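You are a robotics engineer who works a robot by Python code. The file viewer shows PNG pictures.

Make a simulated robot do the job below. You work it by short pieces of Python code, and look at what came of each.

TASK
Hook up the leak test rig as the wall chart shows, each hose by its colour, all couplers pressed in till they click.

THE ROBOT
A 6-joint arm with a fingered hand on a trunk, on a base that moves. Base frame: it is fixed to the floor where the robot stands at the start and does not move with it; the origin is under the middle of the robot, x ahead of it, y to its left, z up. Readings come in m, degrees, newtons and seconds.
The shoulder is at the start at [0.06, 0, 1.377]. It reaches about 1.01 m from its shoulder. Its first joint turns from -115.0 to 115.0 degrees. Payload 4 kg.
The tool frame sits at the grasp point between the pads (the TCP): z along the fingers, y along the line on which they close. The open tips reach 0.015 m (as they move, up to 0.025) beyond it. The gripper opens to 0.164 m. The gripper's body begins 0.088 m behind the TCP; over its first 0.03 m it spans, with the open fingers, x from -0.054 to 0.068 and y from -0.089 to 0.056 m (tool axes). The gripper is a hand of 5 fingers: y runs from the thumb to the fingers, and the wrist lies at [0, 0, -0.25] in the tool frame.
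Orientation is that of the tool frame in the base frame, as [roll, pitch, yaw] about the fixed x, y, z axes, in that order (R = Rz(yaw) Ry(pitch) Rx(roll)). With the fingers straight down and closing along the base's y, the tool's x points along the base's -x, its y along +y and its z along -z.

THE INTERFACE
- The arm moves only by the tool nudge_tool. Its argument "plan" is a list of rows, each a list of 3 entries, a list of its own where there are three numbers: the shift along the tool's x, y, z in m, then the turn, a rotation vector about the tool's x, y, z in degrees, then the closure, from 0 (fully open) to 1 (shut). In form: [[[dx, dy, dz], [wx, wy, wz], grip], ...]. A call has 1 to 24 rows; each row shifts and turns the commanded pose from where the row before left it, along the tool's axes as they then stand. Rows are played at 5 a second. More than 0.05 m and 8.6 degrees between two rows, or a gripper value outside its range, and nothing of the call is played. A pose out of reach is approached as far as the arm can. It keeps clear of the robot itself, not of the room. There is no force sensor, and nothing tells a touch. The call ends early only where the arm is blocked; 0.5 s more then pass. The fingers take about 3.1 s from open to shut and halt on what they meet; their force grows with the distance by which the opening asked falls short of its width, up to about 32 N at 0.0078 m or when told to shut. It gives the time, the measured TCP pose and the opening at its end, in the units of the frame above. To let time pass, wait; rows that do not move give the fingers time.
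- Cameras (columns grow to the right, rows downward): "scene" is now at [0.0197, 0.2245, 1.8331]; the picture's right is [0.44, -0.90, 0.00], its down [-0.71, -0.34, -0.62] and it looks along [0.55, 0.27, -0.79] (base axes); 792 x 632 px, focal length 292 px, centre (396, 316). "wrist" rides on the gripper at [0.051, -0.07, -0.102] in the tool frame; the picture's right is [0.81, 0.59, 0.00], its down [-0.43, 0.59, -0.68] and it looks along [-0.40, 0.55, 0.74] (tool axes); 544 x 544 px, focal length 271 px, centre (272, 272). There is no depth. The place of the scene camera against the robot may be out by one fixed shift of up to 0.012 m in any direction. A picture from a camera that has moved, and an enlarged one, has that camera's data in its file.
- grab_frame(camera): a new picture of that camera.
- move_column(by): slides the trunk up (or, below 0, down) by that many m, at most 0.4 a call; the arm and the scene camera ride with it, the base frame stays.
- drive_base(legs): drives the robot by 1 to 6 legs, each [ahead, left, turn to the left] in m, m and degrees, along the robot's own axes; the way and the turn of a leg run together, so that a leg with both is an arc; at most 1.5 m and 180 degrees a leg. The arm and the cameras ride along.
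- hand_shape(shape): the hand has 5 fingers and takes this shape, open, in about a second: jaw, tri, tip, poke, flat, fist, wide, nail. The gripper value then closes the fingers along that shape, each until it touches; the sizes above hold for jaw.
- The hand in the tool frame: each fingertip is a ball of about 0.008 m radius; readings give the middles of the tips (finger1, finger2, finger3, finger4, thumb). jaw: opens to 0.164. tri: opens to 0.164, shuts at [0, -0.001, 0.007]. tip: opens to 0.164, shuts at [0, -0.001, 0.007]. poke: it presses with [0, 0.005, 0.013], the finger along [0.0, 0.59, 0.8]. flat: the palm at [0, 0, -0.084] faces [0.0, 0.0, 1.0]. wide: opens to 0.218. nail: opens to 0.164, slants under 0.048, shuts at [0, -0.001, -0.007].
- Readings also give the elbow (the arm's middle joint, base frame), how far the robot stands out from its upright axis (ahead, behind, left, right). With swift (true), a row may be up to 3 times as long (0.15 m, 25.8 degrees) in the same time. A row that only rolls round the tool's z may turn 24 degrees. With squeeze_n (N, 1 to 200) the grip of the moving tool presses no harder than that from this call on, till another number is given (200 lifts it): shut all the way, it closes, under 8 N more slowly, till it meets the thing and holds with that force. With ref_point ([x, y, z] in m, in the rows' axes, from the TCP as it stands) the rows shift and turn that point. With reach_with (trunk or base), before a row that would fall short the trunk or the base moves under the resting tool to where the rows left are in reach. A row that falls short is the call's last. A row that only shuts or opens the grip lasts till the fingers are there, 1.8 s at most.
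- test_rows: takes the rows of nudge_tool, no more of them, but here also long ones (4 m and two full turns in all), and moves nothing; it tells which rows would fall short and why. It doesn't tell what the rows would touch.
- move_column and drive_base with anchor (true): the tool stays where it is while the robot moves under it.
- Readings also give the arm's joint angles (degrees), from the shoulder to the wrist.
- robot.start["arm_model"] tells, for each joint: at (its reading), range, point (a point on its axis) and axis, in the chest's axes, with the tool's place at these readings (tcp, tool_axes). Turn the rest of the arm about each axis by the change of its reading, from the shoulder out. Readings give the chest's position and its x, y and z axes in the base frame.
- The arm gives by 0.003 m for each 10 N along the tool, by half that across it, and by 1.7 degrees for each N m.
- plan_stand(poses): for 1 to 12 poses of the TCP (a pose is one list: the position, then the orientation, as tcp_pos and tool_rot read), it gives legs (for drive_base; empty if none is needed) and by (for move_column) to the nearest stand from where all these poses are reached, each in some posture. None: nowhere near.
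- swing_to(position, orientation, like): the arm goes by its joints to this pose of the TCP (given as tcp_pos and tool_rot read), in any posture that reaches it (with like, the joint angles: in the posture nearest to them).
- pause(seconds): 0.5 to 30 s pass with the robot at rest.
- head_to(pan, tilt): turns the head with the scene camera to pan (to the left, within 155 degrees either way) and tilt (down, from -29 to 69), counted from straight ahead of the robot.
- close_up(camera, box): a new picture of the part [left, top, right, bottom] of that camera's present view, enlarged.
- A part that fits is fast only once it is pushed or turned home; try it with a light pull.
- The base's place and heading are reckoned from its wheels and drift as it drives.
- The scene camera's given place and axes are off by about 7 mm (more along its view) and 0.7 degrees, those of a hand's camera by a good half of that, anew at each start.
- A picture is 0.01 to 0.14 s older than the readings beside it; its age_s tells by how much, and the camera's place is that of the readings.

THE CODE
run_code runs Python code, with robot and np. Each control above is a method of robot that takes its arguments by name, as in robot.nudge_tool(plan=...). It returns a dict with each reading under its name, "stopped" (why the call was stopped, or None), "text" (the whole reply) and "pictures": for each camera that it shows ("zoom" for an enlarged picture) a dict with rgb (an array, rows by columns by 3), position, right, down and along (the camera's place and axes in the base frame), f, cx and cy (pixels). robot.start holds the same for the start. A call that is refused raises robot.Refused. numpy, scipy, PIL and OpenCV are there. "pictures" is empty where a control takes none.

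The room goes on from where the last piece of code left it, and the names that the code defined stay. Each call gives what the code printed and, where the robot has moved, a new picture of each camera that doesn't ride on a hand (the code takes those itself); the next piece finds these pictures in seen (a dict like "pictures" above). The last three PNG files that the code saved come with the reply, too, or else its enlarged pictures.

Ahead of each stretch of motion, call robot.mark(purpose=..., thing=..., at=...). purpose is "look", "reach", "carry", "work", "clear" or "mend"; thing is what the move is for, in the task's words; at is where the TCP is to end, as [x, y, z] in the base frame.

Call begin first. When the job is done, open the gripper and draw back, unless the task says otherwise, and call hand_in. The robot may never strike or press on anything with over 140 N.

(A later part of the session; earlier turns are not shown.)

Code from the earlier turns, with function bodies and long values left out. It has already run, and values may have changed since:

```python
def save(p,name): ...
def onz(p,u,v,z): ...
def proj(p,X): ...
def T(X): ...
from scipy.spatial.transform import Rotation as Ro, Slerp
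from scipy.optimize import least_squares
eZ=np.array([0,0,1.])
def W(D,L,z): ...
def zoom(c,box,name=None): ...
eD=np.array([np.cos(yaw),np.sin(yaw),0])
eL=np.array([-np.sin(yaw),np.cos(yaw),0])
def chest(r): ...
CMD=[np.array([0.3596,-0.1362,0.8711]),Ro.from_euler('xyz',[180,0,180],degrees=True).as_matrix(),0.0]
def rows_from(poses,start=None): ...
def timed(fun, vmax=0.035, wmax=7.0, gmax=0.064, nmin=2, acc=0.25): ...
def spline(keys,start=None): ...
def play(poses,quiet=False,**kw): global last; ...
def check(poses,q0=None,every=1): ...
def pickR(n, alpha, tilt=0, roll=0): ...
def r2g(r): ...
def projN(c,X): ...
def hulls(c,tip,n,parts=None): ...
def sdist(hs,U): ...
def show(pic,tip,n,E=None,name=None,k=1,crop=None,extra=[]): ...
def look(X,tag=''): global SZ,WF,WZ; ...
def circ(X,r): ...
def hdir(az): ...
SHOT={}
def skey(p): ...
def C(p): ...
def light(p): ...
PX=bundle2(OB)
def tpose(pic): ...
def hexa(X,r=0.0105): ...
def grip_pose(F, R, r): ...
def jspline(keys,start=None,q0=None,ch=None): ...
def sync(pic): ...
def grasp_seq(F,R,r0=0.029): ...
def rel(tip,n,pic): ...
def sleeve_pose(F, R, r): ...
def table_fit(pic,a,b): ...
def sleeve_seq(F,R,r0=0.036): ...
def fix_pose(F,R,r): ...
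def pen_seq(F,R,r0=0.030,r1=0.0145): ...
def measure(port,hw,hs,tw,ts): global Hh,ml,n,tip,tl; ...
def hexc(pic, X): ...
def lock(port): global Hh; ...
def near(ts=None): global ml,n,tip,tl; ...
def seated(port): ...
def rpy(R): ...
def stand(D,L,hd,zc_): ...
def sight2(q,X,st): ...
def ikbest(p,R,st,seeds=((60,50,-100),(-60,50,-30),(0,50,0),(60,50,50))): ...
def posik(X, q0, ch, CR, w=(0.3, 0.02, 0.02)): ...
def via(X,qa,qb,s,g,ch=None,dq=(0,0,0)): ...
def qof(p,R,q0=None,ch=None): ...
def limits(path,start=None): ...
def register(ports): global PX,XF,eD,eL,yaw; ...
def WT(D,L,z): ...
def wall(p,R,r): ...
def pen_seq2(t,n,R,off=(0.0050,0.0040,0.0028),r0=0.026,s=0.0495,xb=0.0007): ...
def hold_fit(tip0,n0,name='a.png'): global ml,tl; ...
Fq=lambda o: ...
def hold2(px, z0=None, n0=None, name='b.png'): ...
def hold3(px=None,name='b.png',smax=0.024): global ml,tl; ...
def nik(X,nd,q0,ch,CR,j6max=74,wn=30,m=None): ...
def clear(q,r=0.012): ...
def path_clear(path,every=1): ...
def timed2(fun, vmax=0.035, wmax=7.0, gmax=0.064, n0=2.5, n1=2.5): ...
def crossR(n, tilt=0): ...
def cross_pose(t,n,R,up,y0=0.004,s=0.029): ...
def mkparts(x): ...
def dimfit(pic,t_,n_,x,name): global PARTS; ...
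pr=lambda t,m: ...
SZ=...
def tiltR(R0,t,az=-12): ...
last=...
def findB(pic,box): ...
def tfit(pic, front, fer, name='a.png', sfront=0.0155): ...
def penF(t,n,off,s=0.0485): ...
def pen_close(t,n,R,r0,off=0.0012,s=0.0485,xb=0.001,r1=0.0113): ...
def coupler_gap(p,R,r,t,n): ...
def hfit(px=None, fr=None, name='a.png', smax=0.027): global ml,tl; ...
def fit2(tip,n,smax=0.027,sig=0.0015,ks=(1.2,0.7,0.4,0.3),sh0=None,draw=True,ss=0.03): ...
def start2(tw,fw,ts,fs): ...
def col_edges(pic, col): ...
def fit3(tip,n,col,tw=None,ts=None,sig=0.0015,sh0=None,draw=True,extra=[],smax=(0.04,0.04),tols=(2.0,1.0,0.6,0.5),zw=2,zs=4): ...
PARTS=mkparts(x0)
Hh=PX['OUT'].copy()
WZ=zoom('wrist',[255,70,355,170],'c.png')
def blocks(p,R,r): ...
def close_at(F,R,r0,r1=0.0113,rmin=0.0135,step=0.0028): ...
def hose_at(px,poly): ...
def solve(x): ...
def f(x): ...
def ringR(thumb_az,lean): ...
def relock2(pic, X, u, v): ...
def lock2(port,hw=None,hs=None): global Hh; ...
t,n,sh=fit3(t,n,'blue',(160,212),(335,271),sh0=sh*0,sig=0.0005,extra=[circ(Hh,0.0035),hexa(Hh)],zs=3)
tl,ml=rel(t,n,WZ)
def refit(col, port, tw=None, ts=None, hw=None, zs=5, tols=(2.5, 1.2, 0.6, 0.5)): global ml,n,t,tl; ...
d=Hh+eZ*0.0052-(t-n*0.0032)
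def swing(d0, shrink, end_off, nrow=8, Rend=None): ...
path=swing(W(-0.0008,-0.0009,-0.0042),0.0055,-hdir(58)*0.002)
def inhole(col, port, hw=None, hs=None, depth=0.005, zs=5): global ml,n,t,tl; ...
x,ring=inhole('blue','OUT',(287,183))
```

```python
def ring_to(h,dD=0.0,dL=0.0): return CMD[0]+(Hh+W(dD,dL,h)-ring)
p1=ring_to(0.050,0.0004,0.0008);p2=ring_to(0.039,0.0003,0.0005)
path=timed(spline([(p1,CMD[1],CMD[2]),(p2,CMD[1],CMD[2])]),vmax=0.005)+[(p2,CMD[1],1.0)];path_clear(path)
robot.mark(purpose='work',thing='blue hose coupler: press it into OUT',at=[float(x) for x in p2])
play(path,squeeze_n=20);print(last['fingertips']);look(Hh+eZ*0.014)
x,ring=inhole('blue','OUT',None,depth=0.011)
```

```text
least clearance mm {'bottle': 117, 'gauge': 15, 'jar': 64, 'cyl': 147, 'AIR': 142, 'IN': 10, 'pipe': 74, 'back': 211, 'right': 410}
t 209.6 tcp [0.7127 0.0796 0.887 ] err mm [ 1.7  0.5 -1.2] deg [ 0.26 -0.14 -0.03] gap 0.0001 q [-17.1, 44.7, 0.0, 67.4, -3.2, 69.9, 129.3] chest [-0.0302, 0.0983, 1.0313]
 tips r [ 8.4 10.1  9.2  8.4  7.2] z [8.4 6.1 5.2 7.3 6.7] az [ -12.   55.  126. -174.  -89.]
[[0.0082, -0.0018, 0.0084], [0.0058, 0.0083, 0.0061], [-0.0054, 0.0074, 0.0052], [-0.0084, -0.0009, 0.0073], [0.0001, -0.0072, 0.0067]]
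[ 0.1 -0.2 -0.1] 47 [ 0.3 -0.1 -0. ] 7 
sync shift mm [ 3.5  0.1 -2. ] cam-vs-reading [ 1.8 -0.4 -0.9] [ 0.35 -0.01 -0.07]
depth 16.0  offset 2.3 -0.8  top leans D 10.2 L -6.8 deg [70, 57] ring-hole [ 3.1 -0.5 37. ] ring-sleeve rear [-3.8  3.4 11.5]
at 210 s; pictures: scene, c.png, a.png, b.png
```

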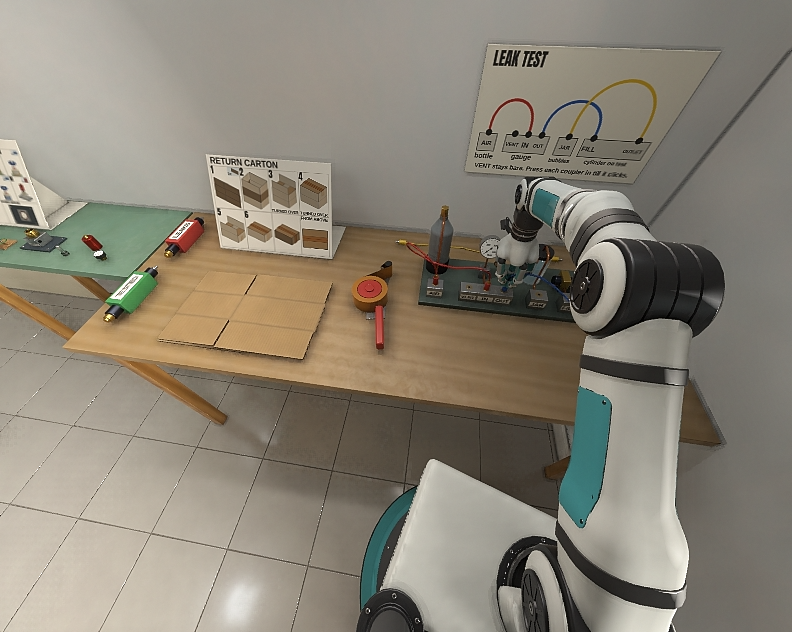

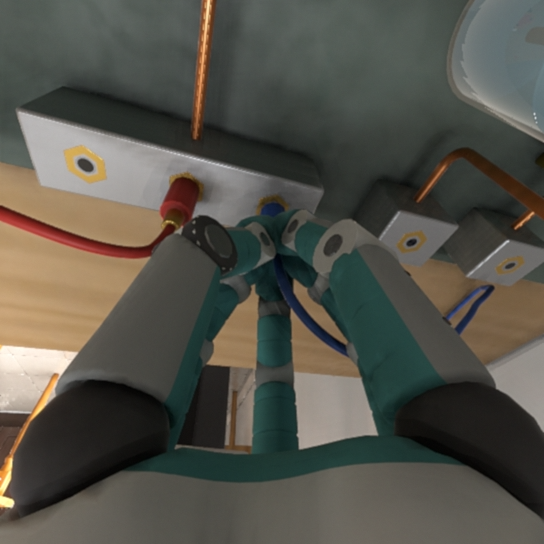

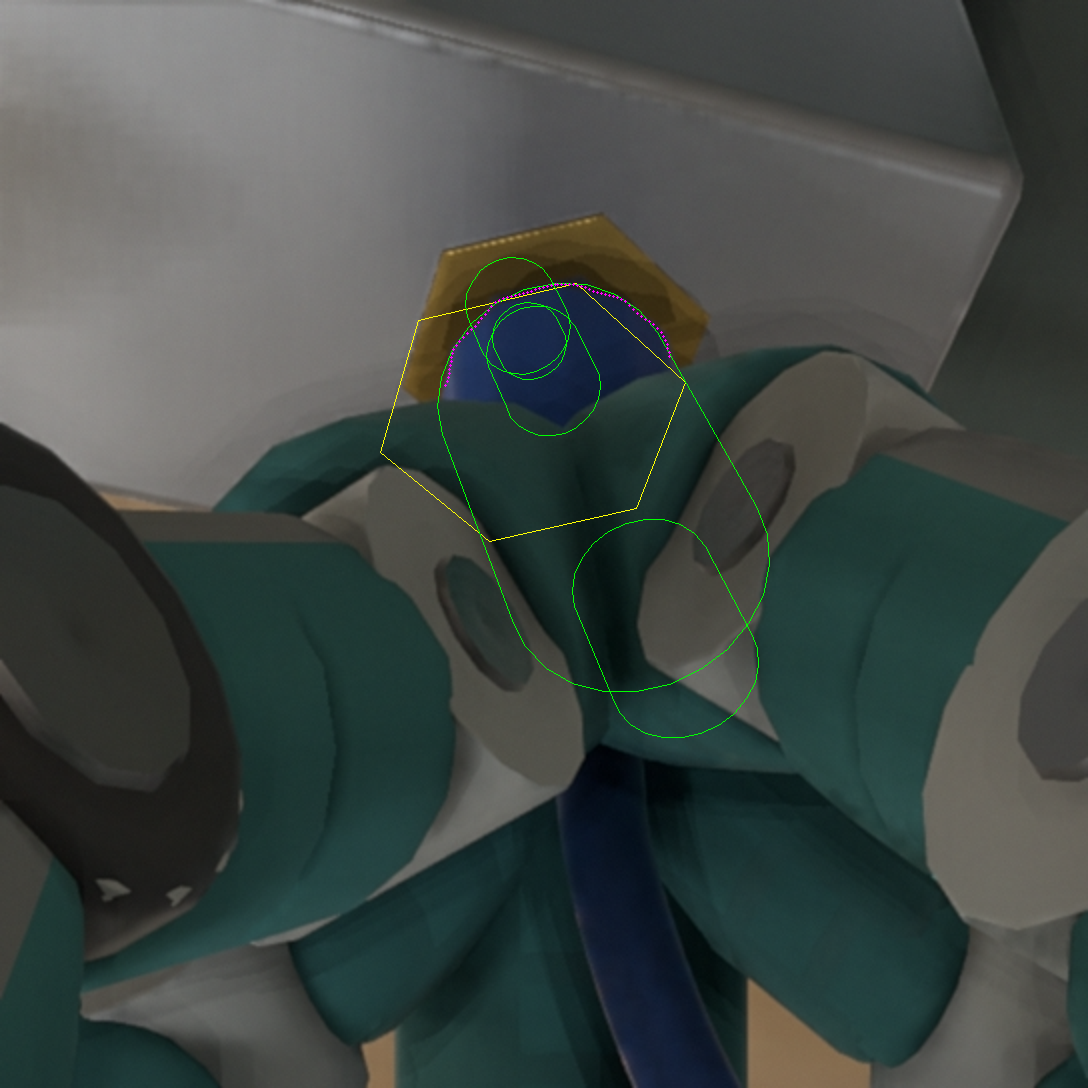

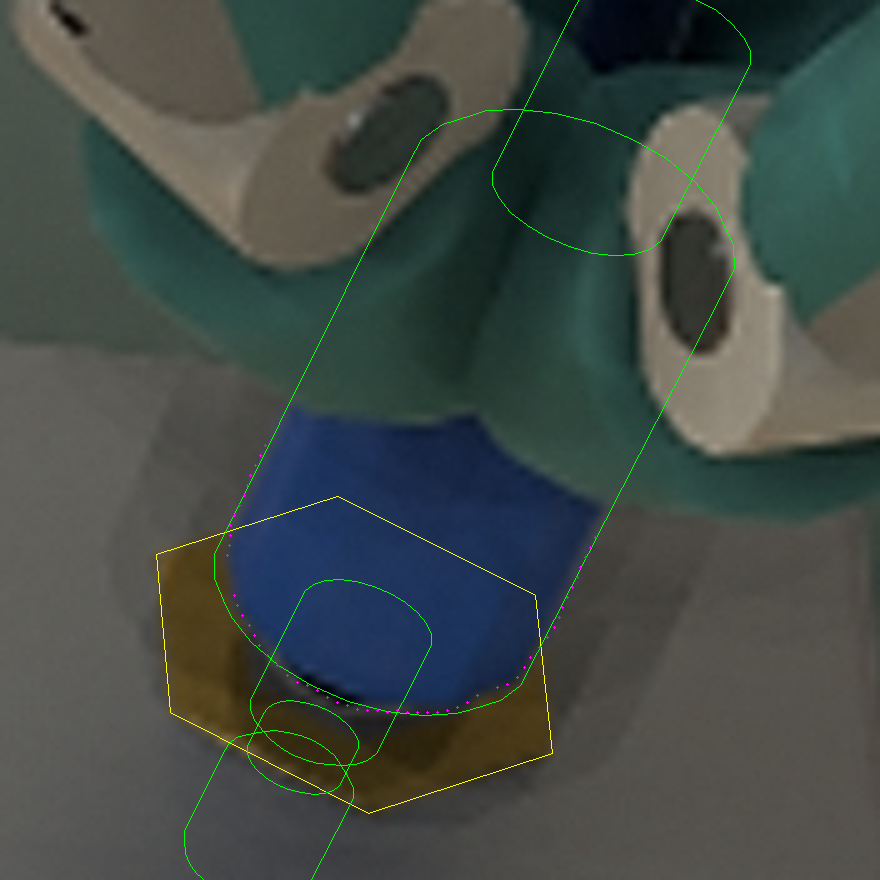

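```python
WSH=np.array([0,0,0,-0.0022,0.0042,0.0012])
def lock2(port,hw=None,hs=None):
    global Hh,WSH
    Hh=PX[port].copy()
    if hw is None: SHOT[skey(WZ)]=WSH.copy()
    for pic,h in ((SZ,hs),(WZ,hw)):
        if h is not None: relock2(pic,Hh,*h)
        for _ in range(2): h,m=hexc(pic,Hh);o=relock2(pic,Hh,*h)
        print(o,m,end=' ')
    if m>15: WSH=SHOT[skey(WZ)].copy()
    print()
x,ring=inhole('blue','OUT',(279,171),depth=0.011)
```

```text
[ 0.1 -0.2 -0.1] 47 [-1.2  4.2  1. ] 43 
sync shift mm [-4.   0.5  2.3] cam-vs-reading [-2.2  0.1  1.4] [-0.  0. -0.]
depth 12.1  offset -0.0 -0.2  top leans D -0.6 L -0.4 deg [70, 61] ring-hole [-0.9  0.1 39.3] ring-sleeve rear [-0.6  0.4  9.4]
at 210 s; pictures: a.png, b.png
```

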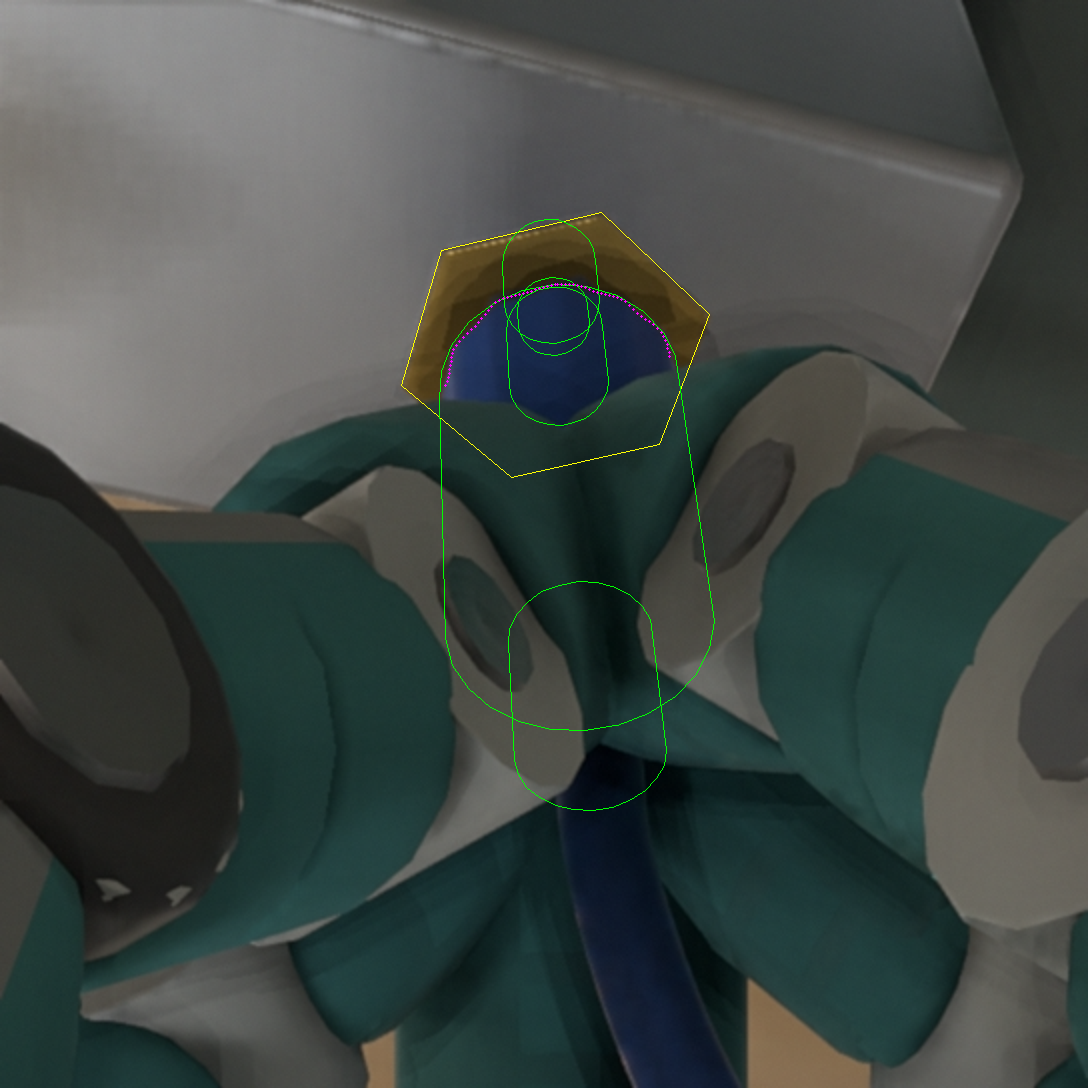

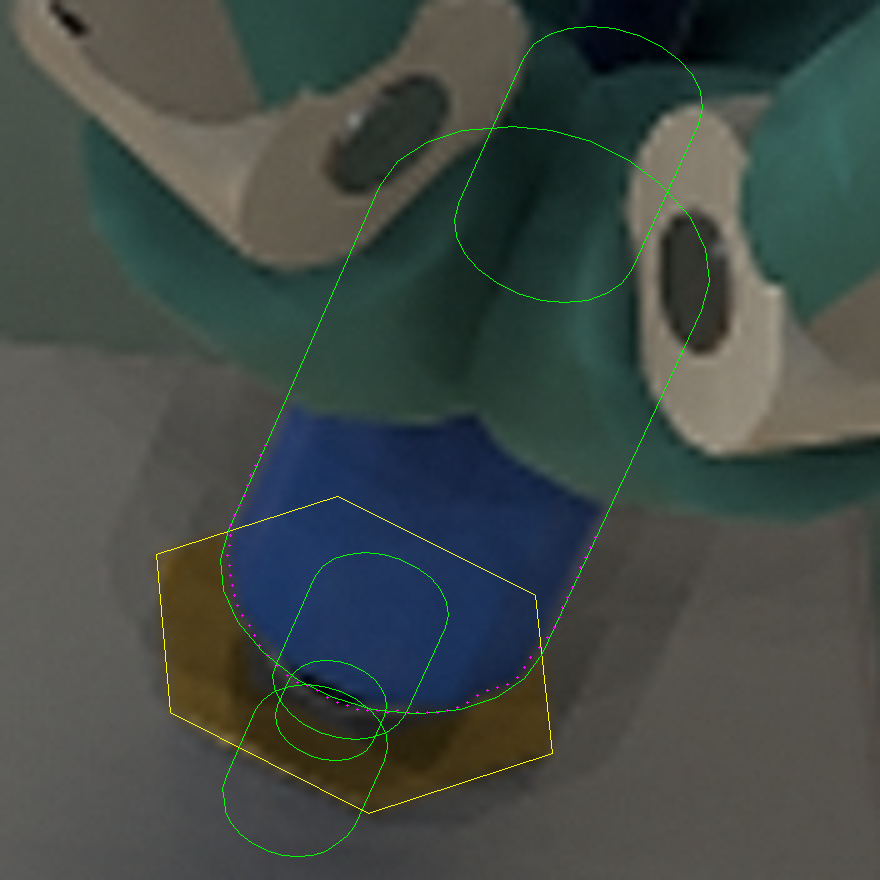

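```python
p2=ring_to(0.0268,-0.0002,0.0)
path=timed(spline([(p2,CMD[1],CMD[2])]),vmax=0.004);path_clear(path)
robot.mark(purpose='work',thing='blue hose coupler: press it into OUT',at=[float(x) for x in p2])
play(path);print(last['fingertips']);look(Hh+eZ*0.014)
keep=[CMD[0].copy(),CMD[1].copy()];x,ring=inhole('blue','OUT',None,depth=0.015);print('give mm',T(CMD[0]-keep[0])*1000)
```

```text
least clearance mm {'bottle': 117, 'gauge': 15, 'jar': 65, 'cyl': 141, 'AIR': 141, 'IN': 8, 'pipe': 77, 'back': 211, 'right': 410}
t 211.3 tcp [0.7137 0.0812 0.8835] err mm [2.5 1.5 7.6] deg [ 0.03  0.17 -0.08] gap 0.0001 q [-17.1, 45.2, 0.0, 67.5, -3.2, 69.2, 129.4] chest [-0.0314, 0.0974, 1.0319]
 tips r [ 8.4 10.1  9.2  8.4  7.2] z [8.4 6.1 5.2 7.3 6.7] az [ -12.   55.  126. -174.  -89.]
[[0.0082, -0.0018, 0.0084], [0.0058, 0.0083, 0.0061], [-0.0054, 0.0074, 0.0052], [-0.0084, -0.0009, 0.0073], [0.0001, -0.0072, 0.0067]]
[ 0.2 -0.2 -0.1] 46 [-1.4  3.3  0.7] 34 
sync shift mm [-0.1  1.1  8.7] cam-vs-reading [-2.6 -0.4  1.2] [-0.05 -0.25  0.06]
depth 15.9  offset 0.0 -0.1  top leans D -1.3 L 2.3 deg [67, 60] ring-hole [-0.3  1.1 35.5] ring-sleeve rear [0.3 0.2 9.5]
give mm [-0.1  1.1  8.7]
at 211 s; pictures: scene, c.png, a.png, b.png
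```

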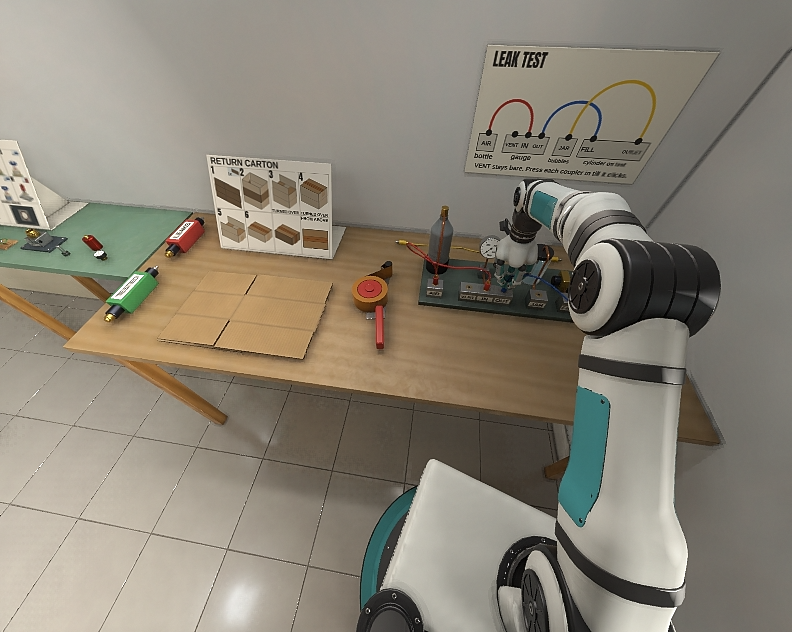

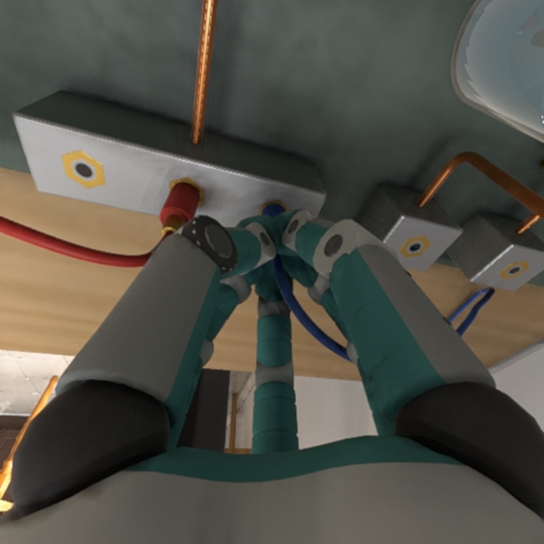

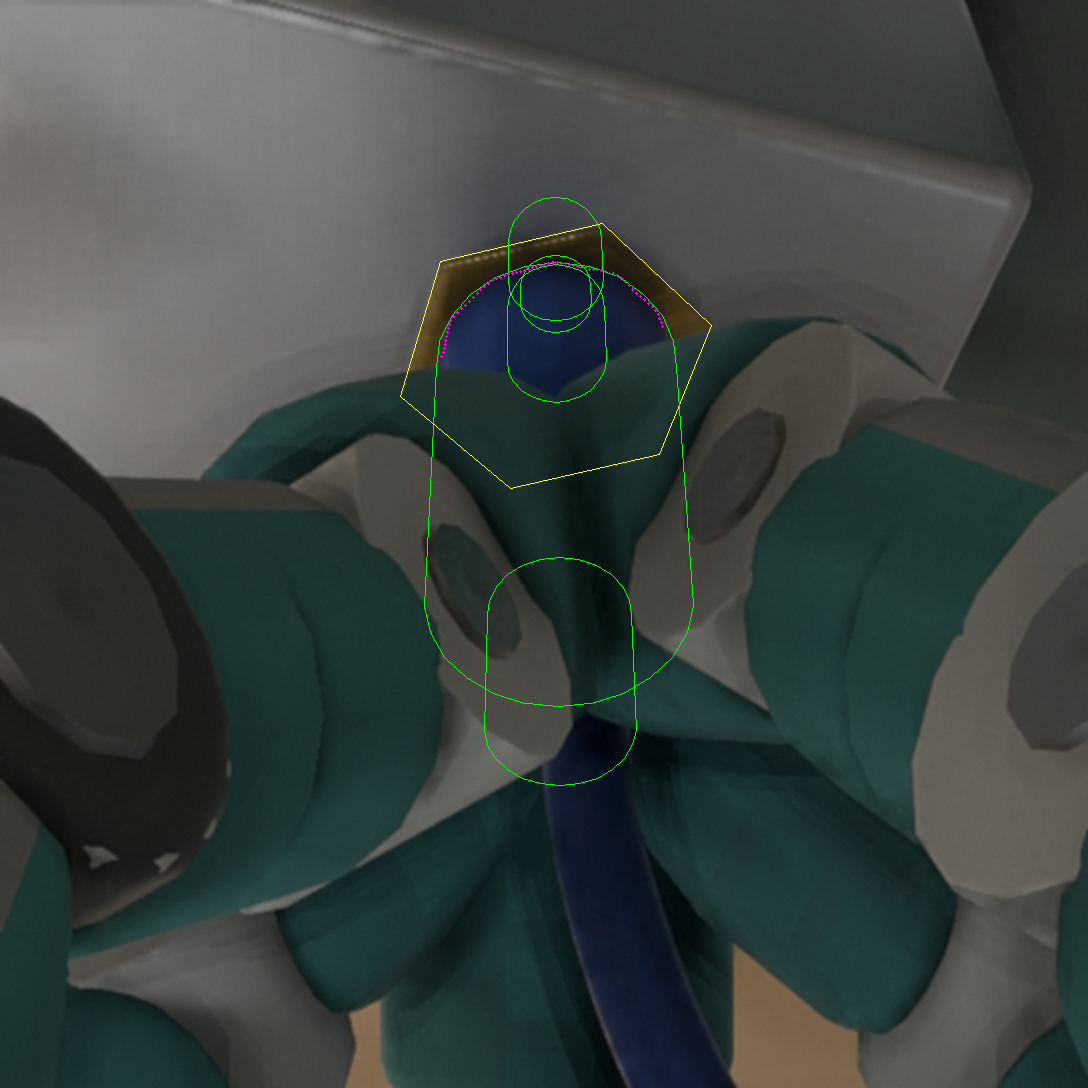

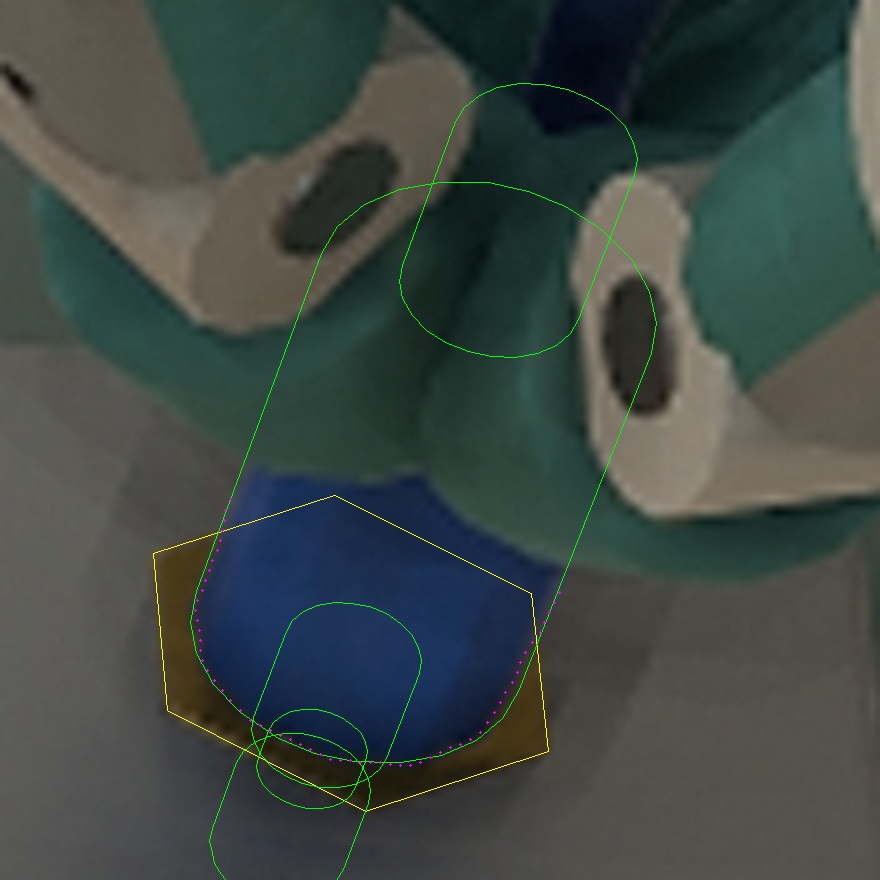

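```python
CMD[0],CMD[1]=keep[0].copy(),keep[1].copy()
p2=CMD[0]+W(0,0.0003,0.0113)
path=timed(spline([(p2,CMD[1],CMD[2])]),vmax=0.005)
robot.mark(purpose='work',thing='blue hose coupler in OUT: light pull to check it',at=[float(x) for x in p2])
play(path);print(last['fingertips']);look(Hh+eZ*0.014)
keep=[CMD[0].copy(),CMD[1].copy()];x,ring=inhole('blue','OUT',None,depth=0.015);print('give mm',T(CMD[0]-keep[0])*1000);CMD[0],CMD[1]=keep
```

```text
t 212.5 tcp [0.7143 0.0814 0.8838] err mm [ 3.1  1.4 -3.4] deg [-0.27 -0.23 -0.11] gap 0.0001 q [-17.2, 45.3, 0.0, 67.1, -3.3, 69.9, 129.5] chest [-0.0281, 0.0984, 1.0313]
 tips r [ 8.4 10.1  9.2  8.4  7.2] z [8.4 6.1 5.2 7.3 6.7] az [ -12.   55.  126. -174.  -89.]
[[0.0082, -0.0018, 0.0084], [0.0058, 0.0083, 0.0061], [-0.0054, 0.0074, 0.0052], [-0.0084, -0.0009, 0.0073], [0.0001, -0.0072, 0.0067]]
[ 0.  -0.1 -0. ] 45 [-1.3  3.9  0.8] 34 
sync shift mm [ 0.4  0.9 -2.3] cam-vs-reading [-2.6 -0.5  1.1] [-0.23  0.28  0.08]
depth 16.0  offset 0.1 -0.1  top leans D 0.1 L 2.4 deg [67, 60] ring-hole [ 0.2  1.2 35.8] ring-sleeve rear [0.1 0.2 9.8]
give mm [ 0.4  0.9 -2.3]
at 213 s; pictures: scene, c.png, a.png, b.png
```

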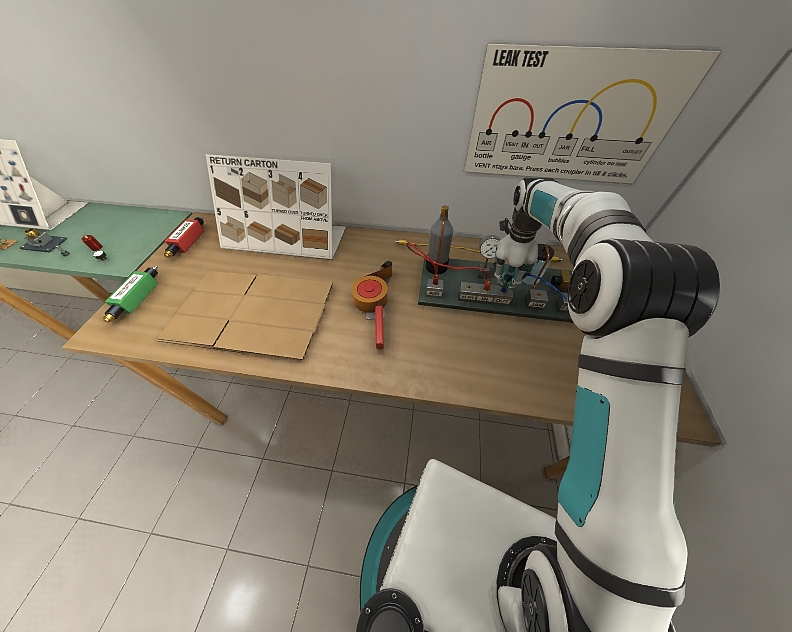

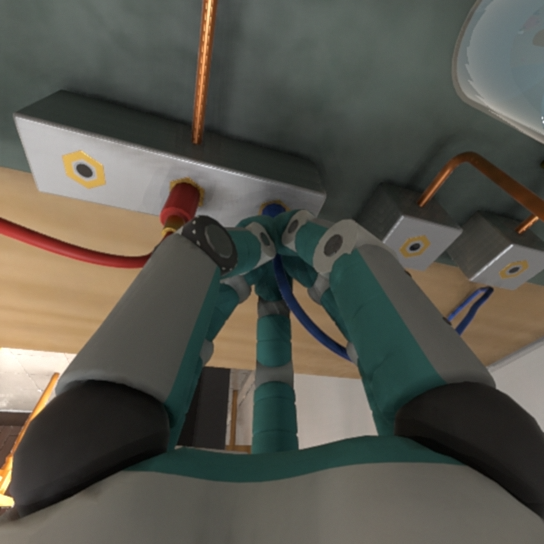

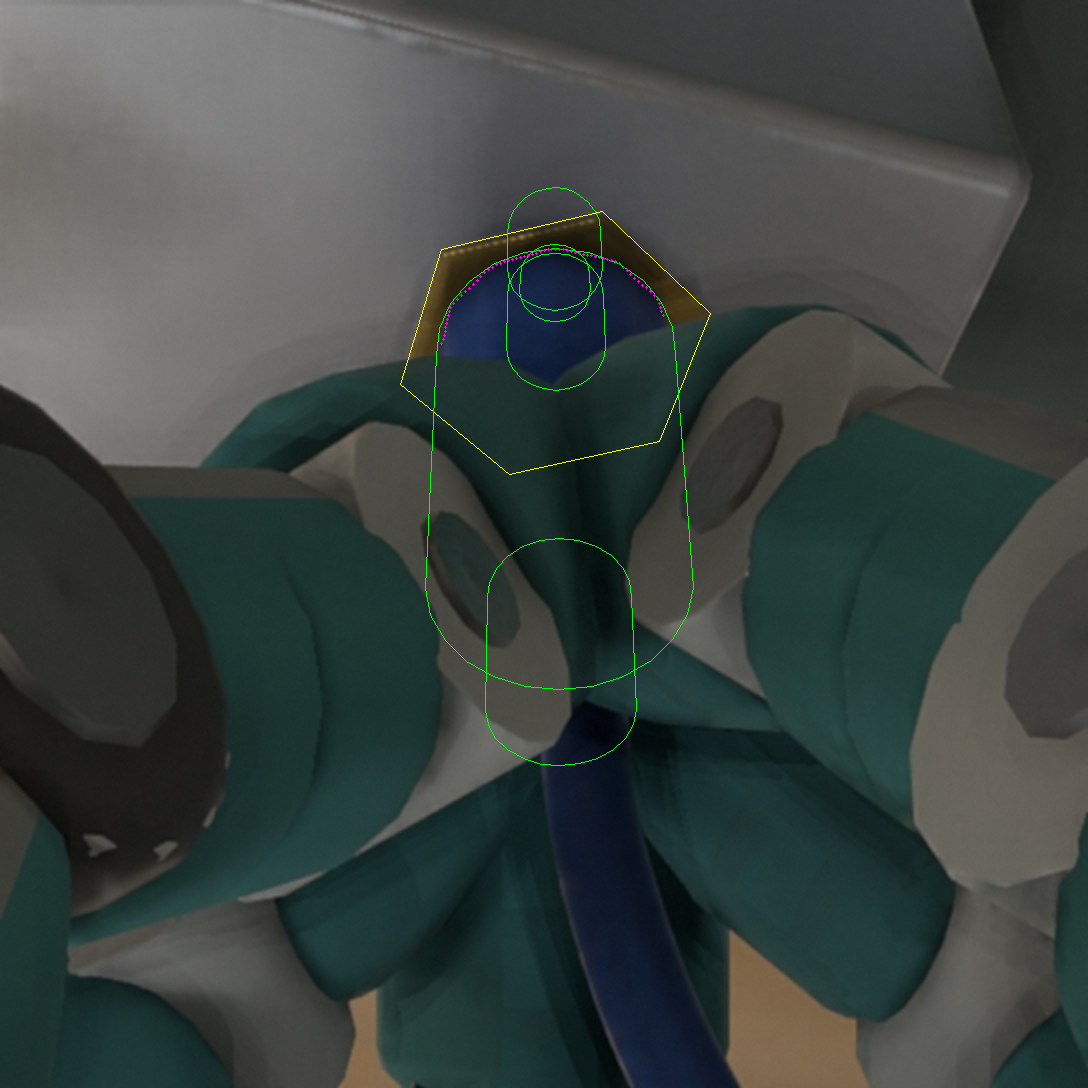

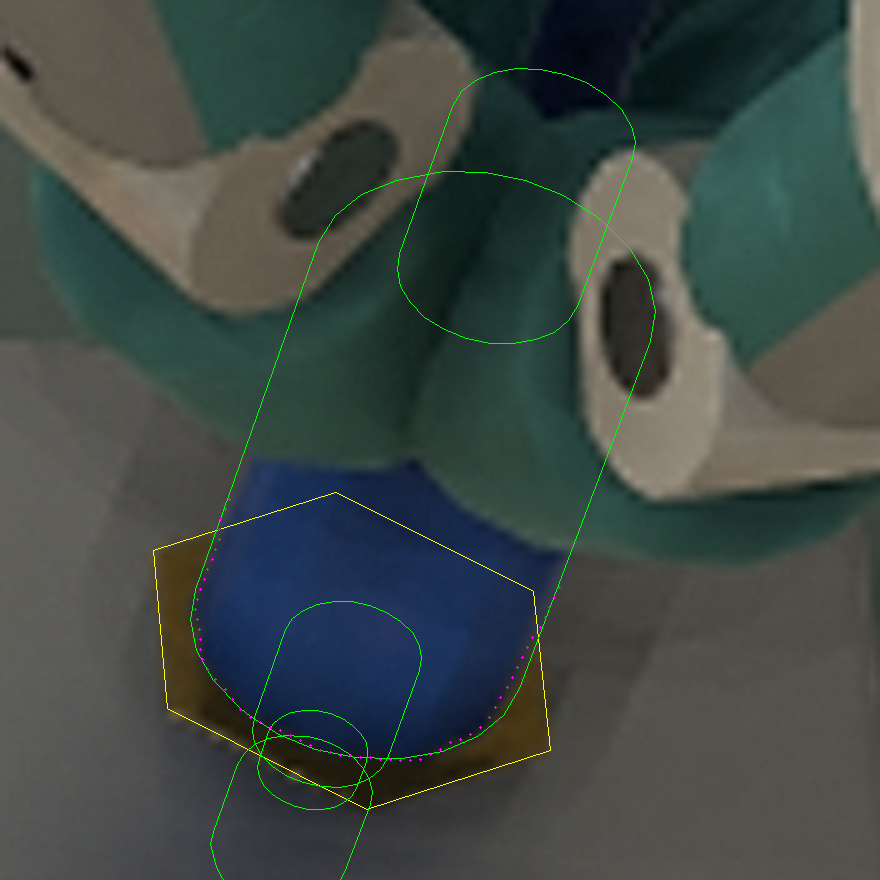

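```python
ch,CR=chest(last);q=np.array(last['joint angles']);p0=CMD[0].copy()
Rn=ringR(20,0);pn=W(0.645,0.045,1.00);qn=qof(pn,Rn,q)
keys=[(p0+W(0,0,0.004),CMD[1],r2g(0.016),q),(p0+W(0.001,-0.001,0.022),CMD[1],r2g(0.024),q),(p0+W(-0.002,-0.002,0.065),CMD[1],r2g(0.026),q),(pn,Rn,r2g(0.026),qn)]
path=timed(jspline(keys),vmax=0.022,wmax=7,gmax=0.05);ok=limits(path);path_clear(path)
robot.mark(purpose='clear',thing='blue hose coupler in OUT: let go',at=[float(x) for x in pn])
play(path,squeeze_n=8)
WF=robot.grab_frame(camera='wrist')['pictures']['wrist'];save(WF,'c.png')
S=robot.grab_frame(camera='scene')['pictures']['scene'];Z1=zoom('scene',[460,235,680,410.6],'b.png')
```

```text
rows 14 0.022 6.88
least clearance mm {'bottle': 117, 'gauge': 13, 'jar': 61, 'cyl': 147, 'AIR': 140, 'IN': 9, 'pipe': 72, 'back': 210, 'right': 392}
t 216.1 tcp [0.6475 0.0458 0.9953] err mm [ 2.5  0.8 -4.7] deg [-0.2   0.2   0.18] gap 0.0365 q [-12.7, 26.7, 0.0, 80.5, -0.2, 72.9, 156.5] chest [-0.0284, 0.0982, 1.0315]
 tips r [25.9 25.6 25.8 26.  25.8] z [6.7 7.2 7.1 6.8 5.7] az [ -18.   58.  124. -162.  -89.]
at 216 s; pictures: scene, c.png, b.png
```

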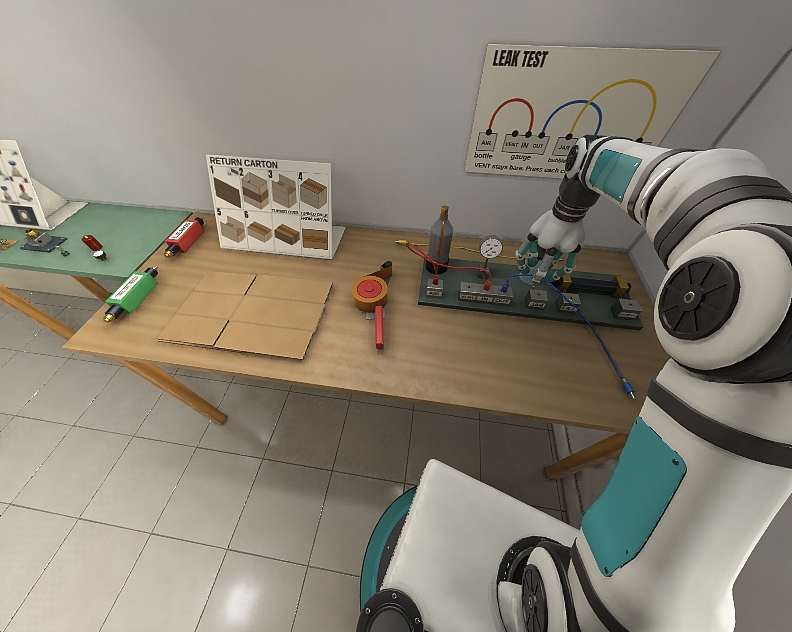

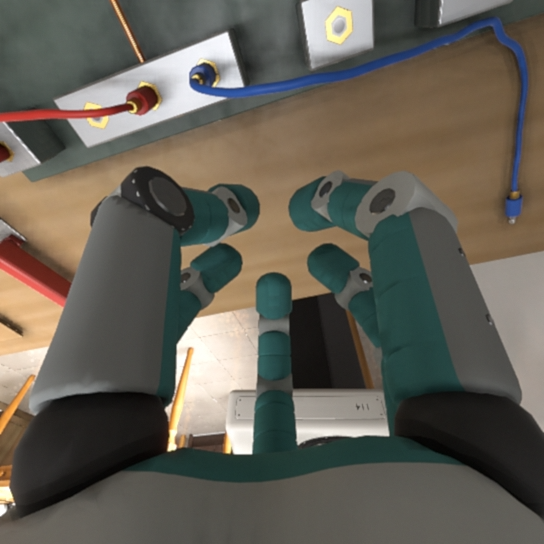

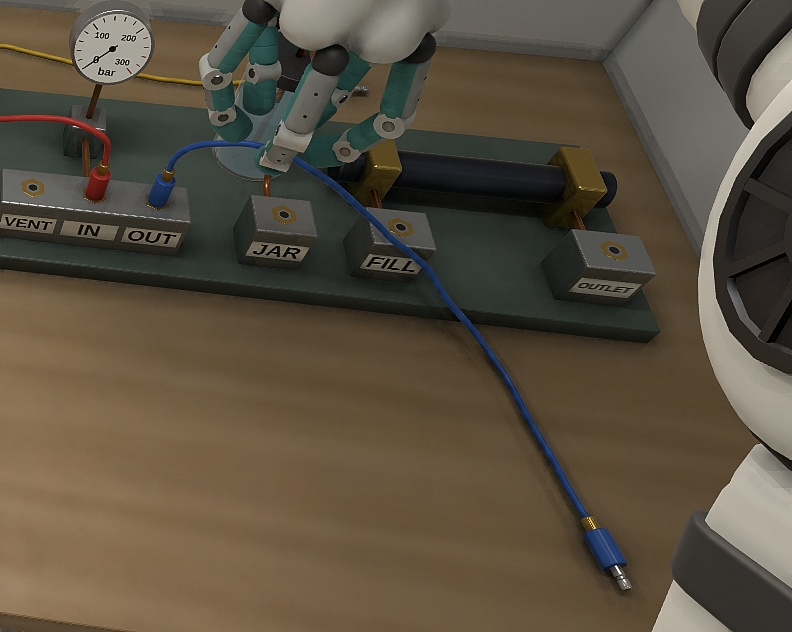

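```python
SHOT[skey(WF)]=WSH.copy();cw,cs=C(WF),C(Z1);print(proj(cw,PX['JAR']),proj(cs,PX['JAR']))
relock2(WF,PX['JAR'],339,25);cw=C(WF)
def trace(cw,cs,pw,ps,zr=(0.775,0.95)):
    pw=np.array(pw,float);P_=np.vstack([a+(b-a)*np.linspace(0,1,40)[:,None] for a,b in zip(pw[:-1],pw[1:])]);out=[]
    for px in ps:
        zs=np.arange(*zr,0.0005);X=np.array([onz(cs,*px,z) for z in zs]);U=projN(cw,X);d=np.linalg.norm(U[:,None]-P_[None],axis=2).min(1);i=d.argmin();out.append(X[i]);print(px,T(X[i]),round(d[i],1))
    return np.array(out)
pw=[(200,88),(235,93),(280,86),(340,76),(400,58),(450,40),(480,24),(495,21),(503,37),(518,52),(524,80),(521,120),(517,165),(514,192)]
HP=trace(cw,cs,pw,[(190,150),(230,144),(270,147),(310,167),(350,200),(390,235),(425,265),(450,303),(480,340),(505,375),(530,425),(560,470),(585,514)])
print('B',T(onz(cs,628,589,0.787)),T(onz(cs,588,519,0.788)))
zoom('wrist',[400,0,544,144],'a.png')
```

```text
[339.60362731  27.12888534] [284.40199461 214.67095671]
(190, 150) [0.7087 0.0714 0.9035] 0.4
(230, 144) [0.7024 0.0478 0.9195] 0.1
(270, 147) [0.6992 0.0207 0.9235] 0.7
(310, 167) [ 0.6935 -0.0112  0.913 ] 0.5
(350, 200) [ 0.6883 -0.0492  0.8885] 0.4
(390, 235) [ 0.6838 -0.09    0.86  ] 0.4
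(425, 265) [ 0.6814 -0.128   0.833 ] 0.2
(450, 303) [ 0.6636 -0.1533  0.8115] 0.3
(480, 340) [ 0.6431 -0.1793  0.795 ] 0.1
(505, 375) [ 0.6154 -0.1935  0.79  ] 0.2
(530, 425) [ 0.5805 -0.2096  0.777 ] 0.1
(560, 470) [ 0.5345 -0.2102  0.791 ] 0.0
(585, 514) [ 0.4997 -0.2161  0.7925] 0.3
B [ 0.4489 -0.2318  0.787 ] [ 0.4986 -0.2204  0.788 ]
at 216 s; pictures: a.png
```

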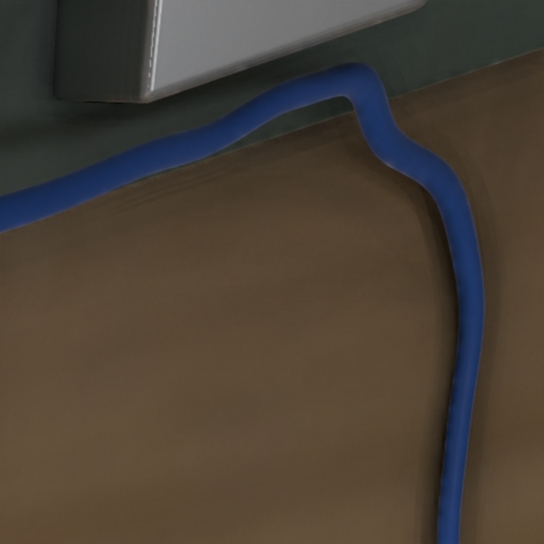

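```python
print('traced length',round(np.linalg.norm(np.diff(np.vstack([PX['OUT']+eZ*0.036,HP]),axis=0),axis=1).sum(),3))
CMD[0]=np.array(last['tcp_pos']);ch,CR=chest(last);q=np.array(last['joint angles']);r0=0.026
H0=HP[3]+(HP[4]-HP[3])*0.7;dh=HP[5]-HP[3];dh/=np.linalg.norm(dh);nrm=eZ-dh*dh[2];nrm/=np.linalg.norm(nrm);print(T(H0),T(dh))
Rt=pickR(dh,-90,8);pt=fix_pose(H0-nrm*0.009,Rt,r0);qt=qof(pt,Rt,[-3,35,0,80,-10,65,-85]);print(np.round(qt),clear(qt,r0),blocks(pt,Rt,r0))
# turn about the fingers' axis while travelling, then come down
R0v=pickR(dh,-90,0);tot=np.degrees(Ro.from_matrix(CMD[1].T@R0v).as_rotvec())[2];print(tot);tot=tot-360 if tot>0 else tot
pa=pt+eZ*0.055-eD*0.004;N=13;w=np.minimum(1,np.minimum(np.arange(1,N+1)/2.5,(N+1.6-np.arange(1,N+1))/3.5));sN=np.cumsum(w)/w.sum()
path=[(CMD[0]+(pa-CMD[0])*s+eZ*0.02*np.sin(np.pi*s),CMD[1]@Ro.from_euler('z',tot*s,degrees=True).as_matrix(),r2g(r0)) for s in sN]
q1=check(path,every=3)
path2=timed2(spline([(pt+eZ*0.02,Rt,r2g(r0)),(pt,Rt,r2g(r0))],start=path[-1]),vmax=0.014,n0=1,n1=2.5)
path+=path2;print([round(np.linalg.norm(r[1]),1) for r in rows_from(path)]);path_clear(path);print(robot.test_rows(plan=rows_from(path))['text'])
```

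```text
traced length 0.489
[ 0.6898 -0.0378  0.8958] [-0.1016 -0.8256 -0.5551]
[ -7.  40.   0.  74.  -9.  66. -89.] {'bottle': 258, 'gauge': 107, 'jar': 56, 'cyl': 75, 'AIR': 264, 'IN': 121, 'pipe': 44, 'back': 280, 'right': 283} {'man': 82.4, 'JARb': 37.9, 'FILLb': 45.9, 'OUTLb': 162.4, 'AIRb': 259.8}
117.01579080226061
0 [0.6488 0.0423 0.996 ] [-12.  27.  80.   0.  73. 147.] 0.0 0.78
3 [0.658  0.0182 0.9989] [-10.  29.  77.   0.  74.  85.] 0.0 0.78
6 [ 0.6678 -0.0077  0.9922] [-8. 31. 74.  0. 75. 19.] 0.0 0.78
9 [ 0.6776 -0.0336  0.9727] [ -6.  34.  72.   0.  74. -47.] 0.0 0.78
12 [ 0.6848 -0.0526  0.9532] [ -4.  37.  70.   0.  72. -95.] 0.0 0.78
[np.float64(8.5), np.float64(17.1), np.float64(21.3), np.float64(21.3), np.float64(21.3), np.float64(21.3), np.float64(21.3), np.float64(21.3), np.float64(21.3), np.float64(21.3), np.float64(21.3), np.float64(15.8), np.float64(9.7), np.float64(1.4), np.float64(2.9), np.float64(3.0), np.float64(0.6), np.float64(0.0), np.float64(0.0)]
least clearance mm {'bottle': 202, 'gauge': 107, 'jar': 56, 'cyl': 75, 'AIR': 215, 'IN': 109, 'pipe': 44, 'back': 272, 'right': 267}
every row is in reach
fingertips at the last pose, as now bent (base frame): [[0.653, 0.135, 0.894], [0.657, 0.164, 0.889], [0.686, 0.169, 0.889], [0.7, 0.143, 0.894], [0.679, 0.121, 0.897]]
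at 216 s; pictures: scene
```

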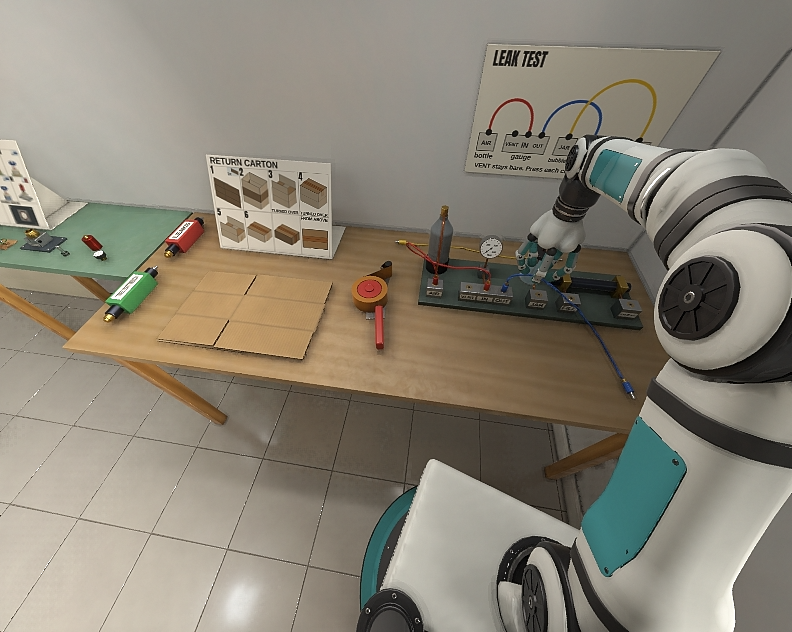

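```python
robot.mark(purpose='reach',thing='blue hose (to thread it toward its free coupler)',at=[float(x) for x in pt])
try:
    play(path);look(H0-nrm*0.002)
    p,R=tpose(WZ);print([T(p+R@np.array(f)).tolist() for f in last['fingertips']])
except robot.Refused as e: print('refused',e)
```

```text
refused row 2 steps farther than a row can; nothing moved
at 216 s; pictures: scene
```

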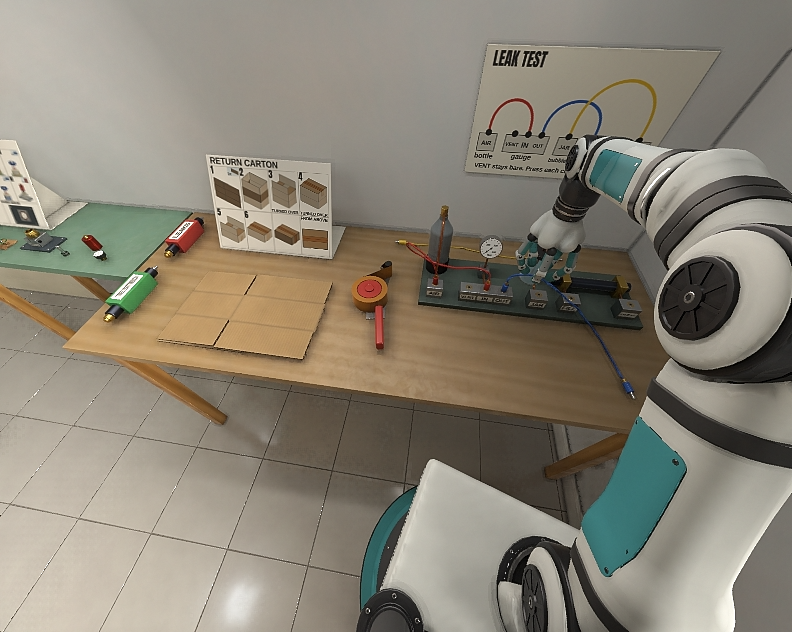

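```python
keys=[via(W(0.665,0.0,0.992),q,qt,0.5,r2g(r0)),via(pt+eZ*0.045,q,qt,0.93,r2g(r0)),via(pt+eZ*0.018,q,qt,1.0,r2g(r0)),(pt,Rt,r2g(r0),qt)]
keys[2]=(pt+eZ*0.018,Rt,r2g(r0),qt)
f=jspline(keys)
path=timed2(f,vmax=0.012,wmax=8.4,n0=1.5,n1=2.5);ok=limits(path);path_clear(path,2);print([round(p[2],3) for p,R,g in path])
if ok:
    play(path);look(H0-nrm*0.002)
    p,R=tpose(WZ);print([T(p+R@np.array(f)).tolist() for f in last['fingertips']])
```

```text
rows 34 0.012 8.17
least clearance mm {'bottle': 195, 'gauge': 107, 'jar': 56, 'cyl': 77, 'AIR': 211, 'IN': 108, 'pipe': 43, 'back': 273, 'right': 283}
[np.float64(0.995), np.float64(0.995), np.float64(0.995), np.float64(0.995), np.float64(0.995), np.float64(0.995), np.float64(0.995), np.float64(0.995), np.float64(0.994), np.float64(0.994), np.float64(0.994), np.float64(0.994), np.float64(0.993), np.float64(0.993), np.float64(0.992), np.float64(0.992), np.float64(0.991), np.float64(0.989), np.float64(0.987), np.float64(0.984), np.float64(0.981), np.float64(0.977), np.float64(0.973), np.float64(0.969), np.float64(0.964), np.float64(0.958), np.float64(0.952), np.float64(0.946), np.float64(0.938), np.float64(0.93), np.float64(0.918), np.float64(0.907), np.float64(0.9), np.float64(0.898)]
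t 223.9 tcp [ 0.6886 -0.0539  0.8981] err mm [-0.2 -1.3 -0.1] deg [0.3  0.31 0.02] gap 0.0365 q [-7.3, 40.5, 0.0, 73.1, -9.1, 66.6, -88.5] chest [-0.0279, 0.098, 1.0315]
 tips r [25.9 25.6 25.8 26.  25.8] z [6.7 7.2 7.1 6.8 5.7] az [ -18.   58.  124. -162.  -89.]
[[0.6622, -0.0587, 0.8939], [0.6767, -0.0308, 0.889], [0.7044, -0.0345, 0.8889], [0.7111, -0.0649, 0.8935], [0.6842, -0.0789, 0.8973]]
at 224 s; pictures: scene, a.png, b.png, c.png
```

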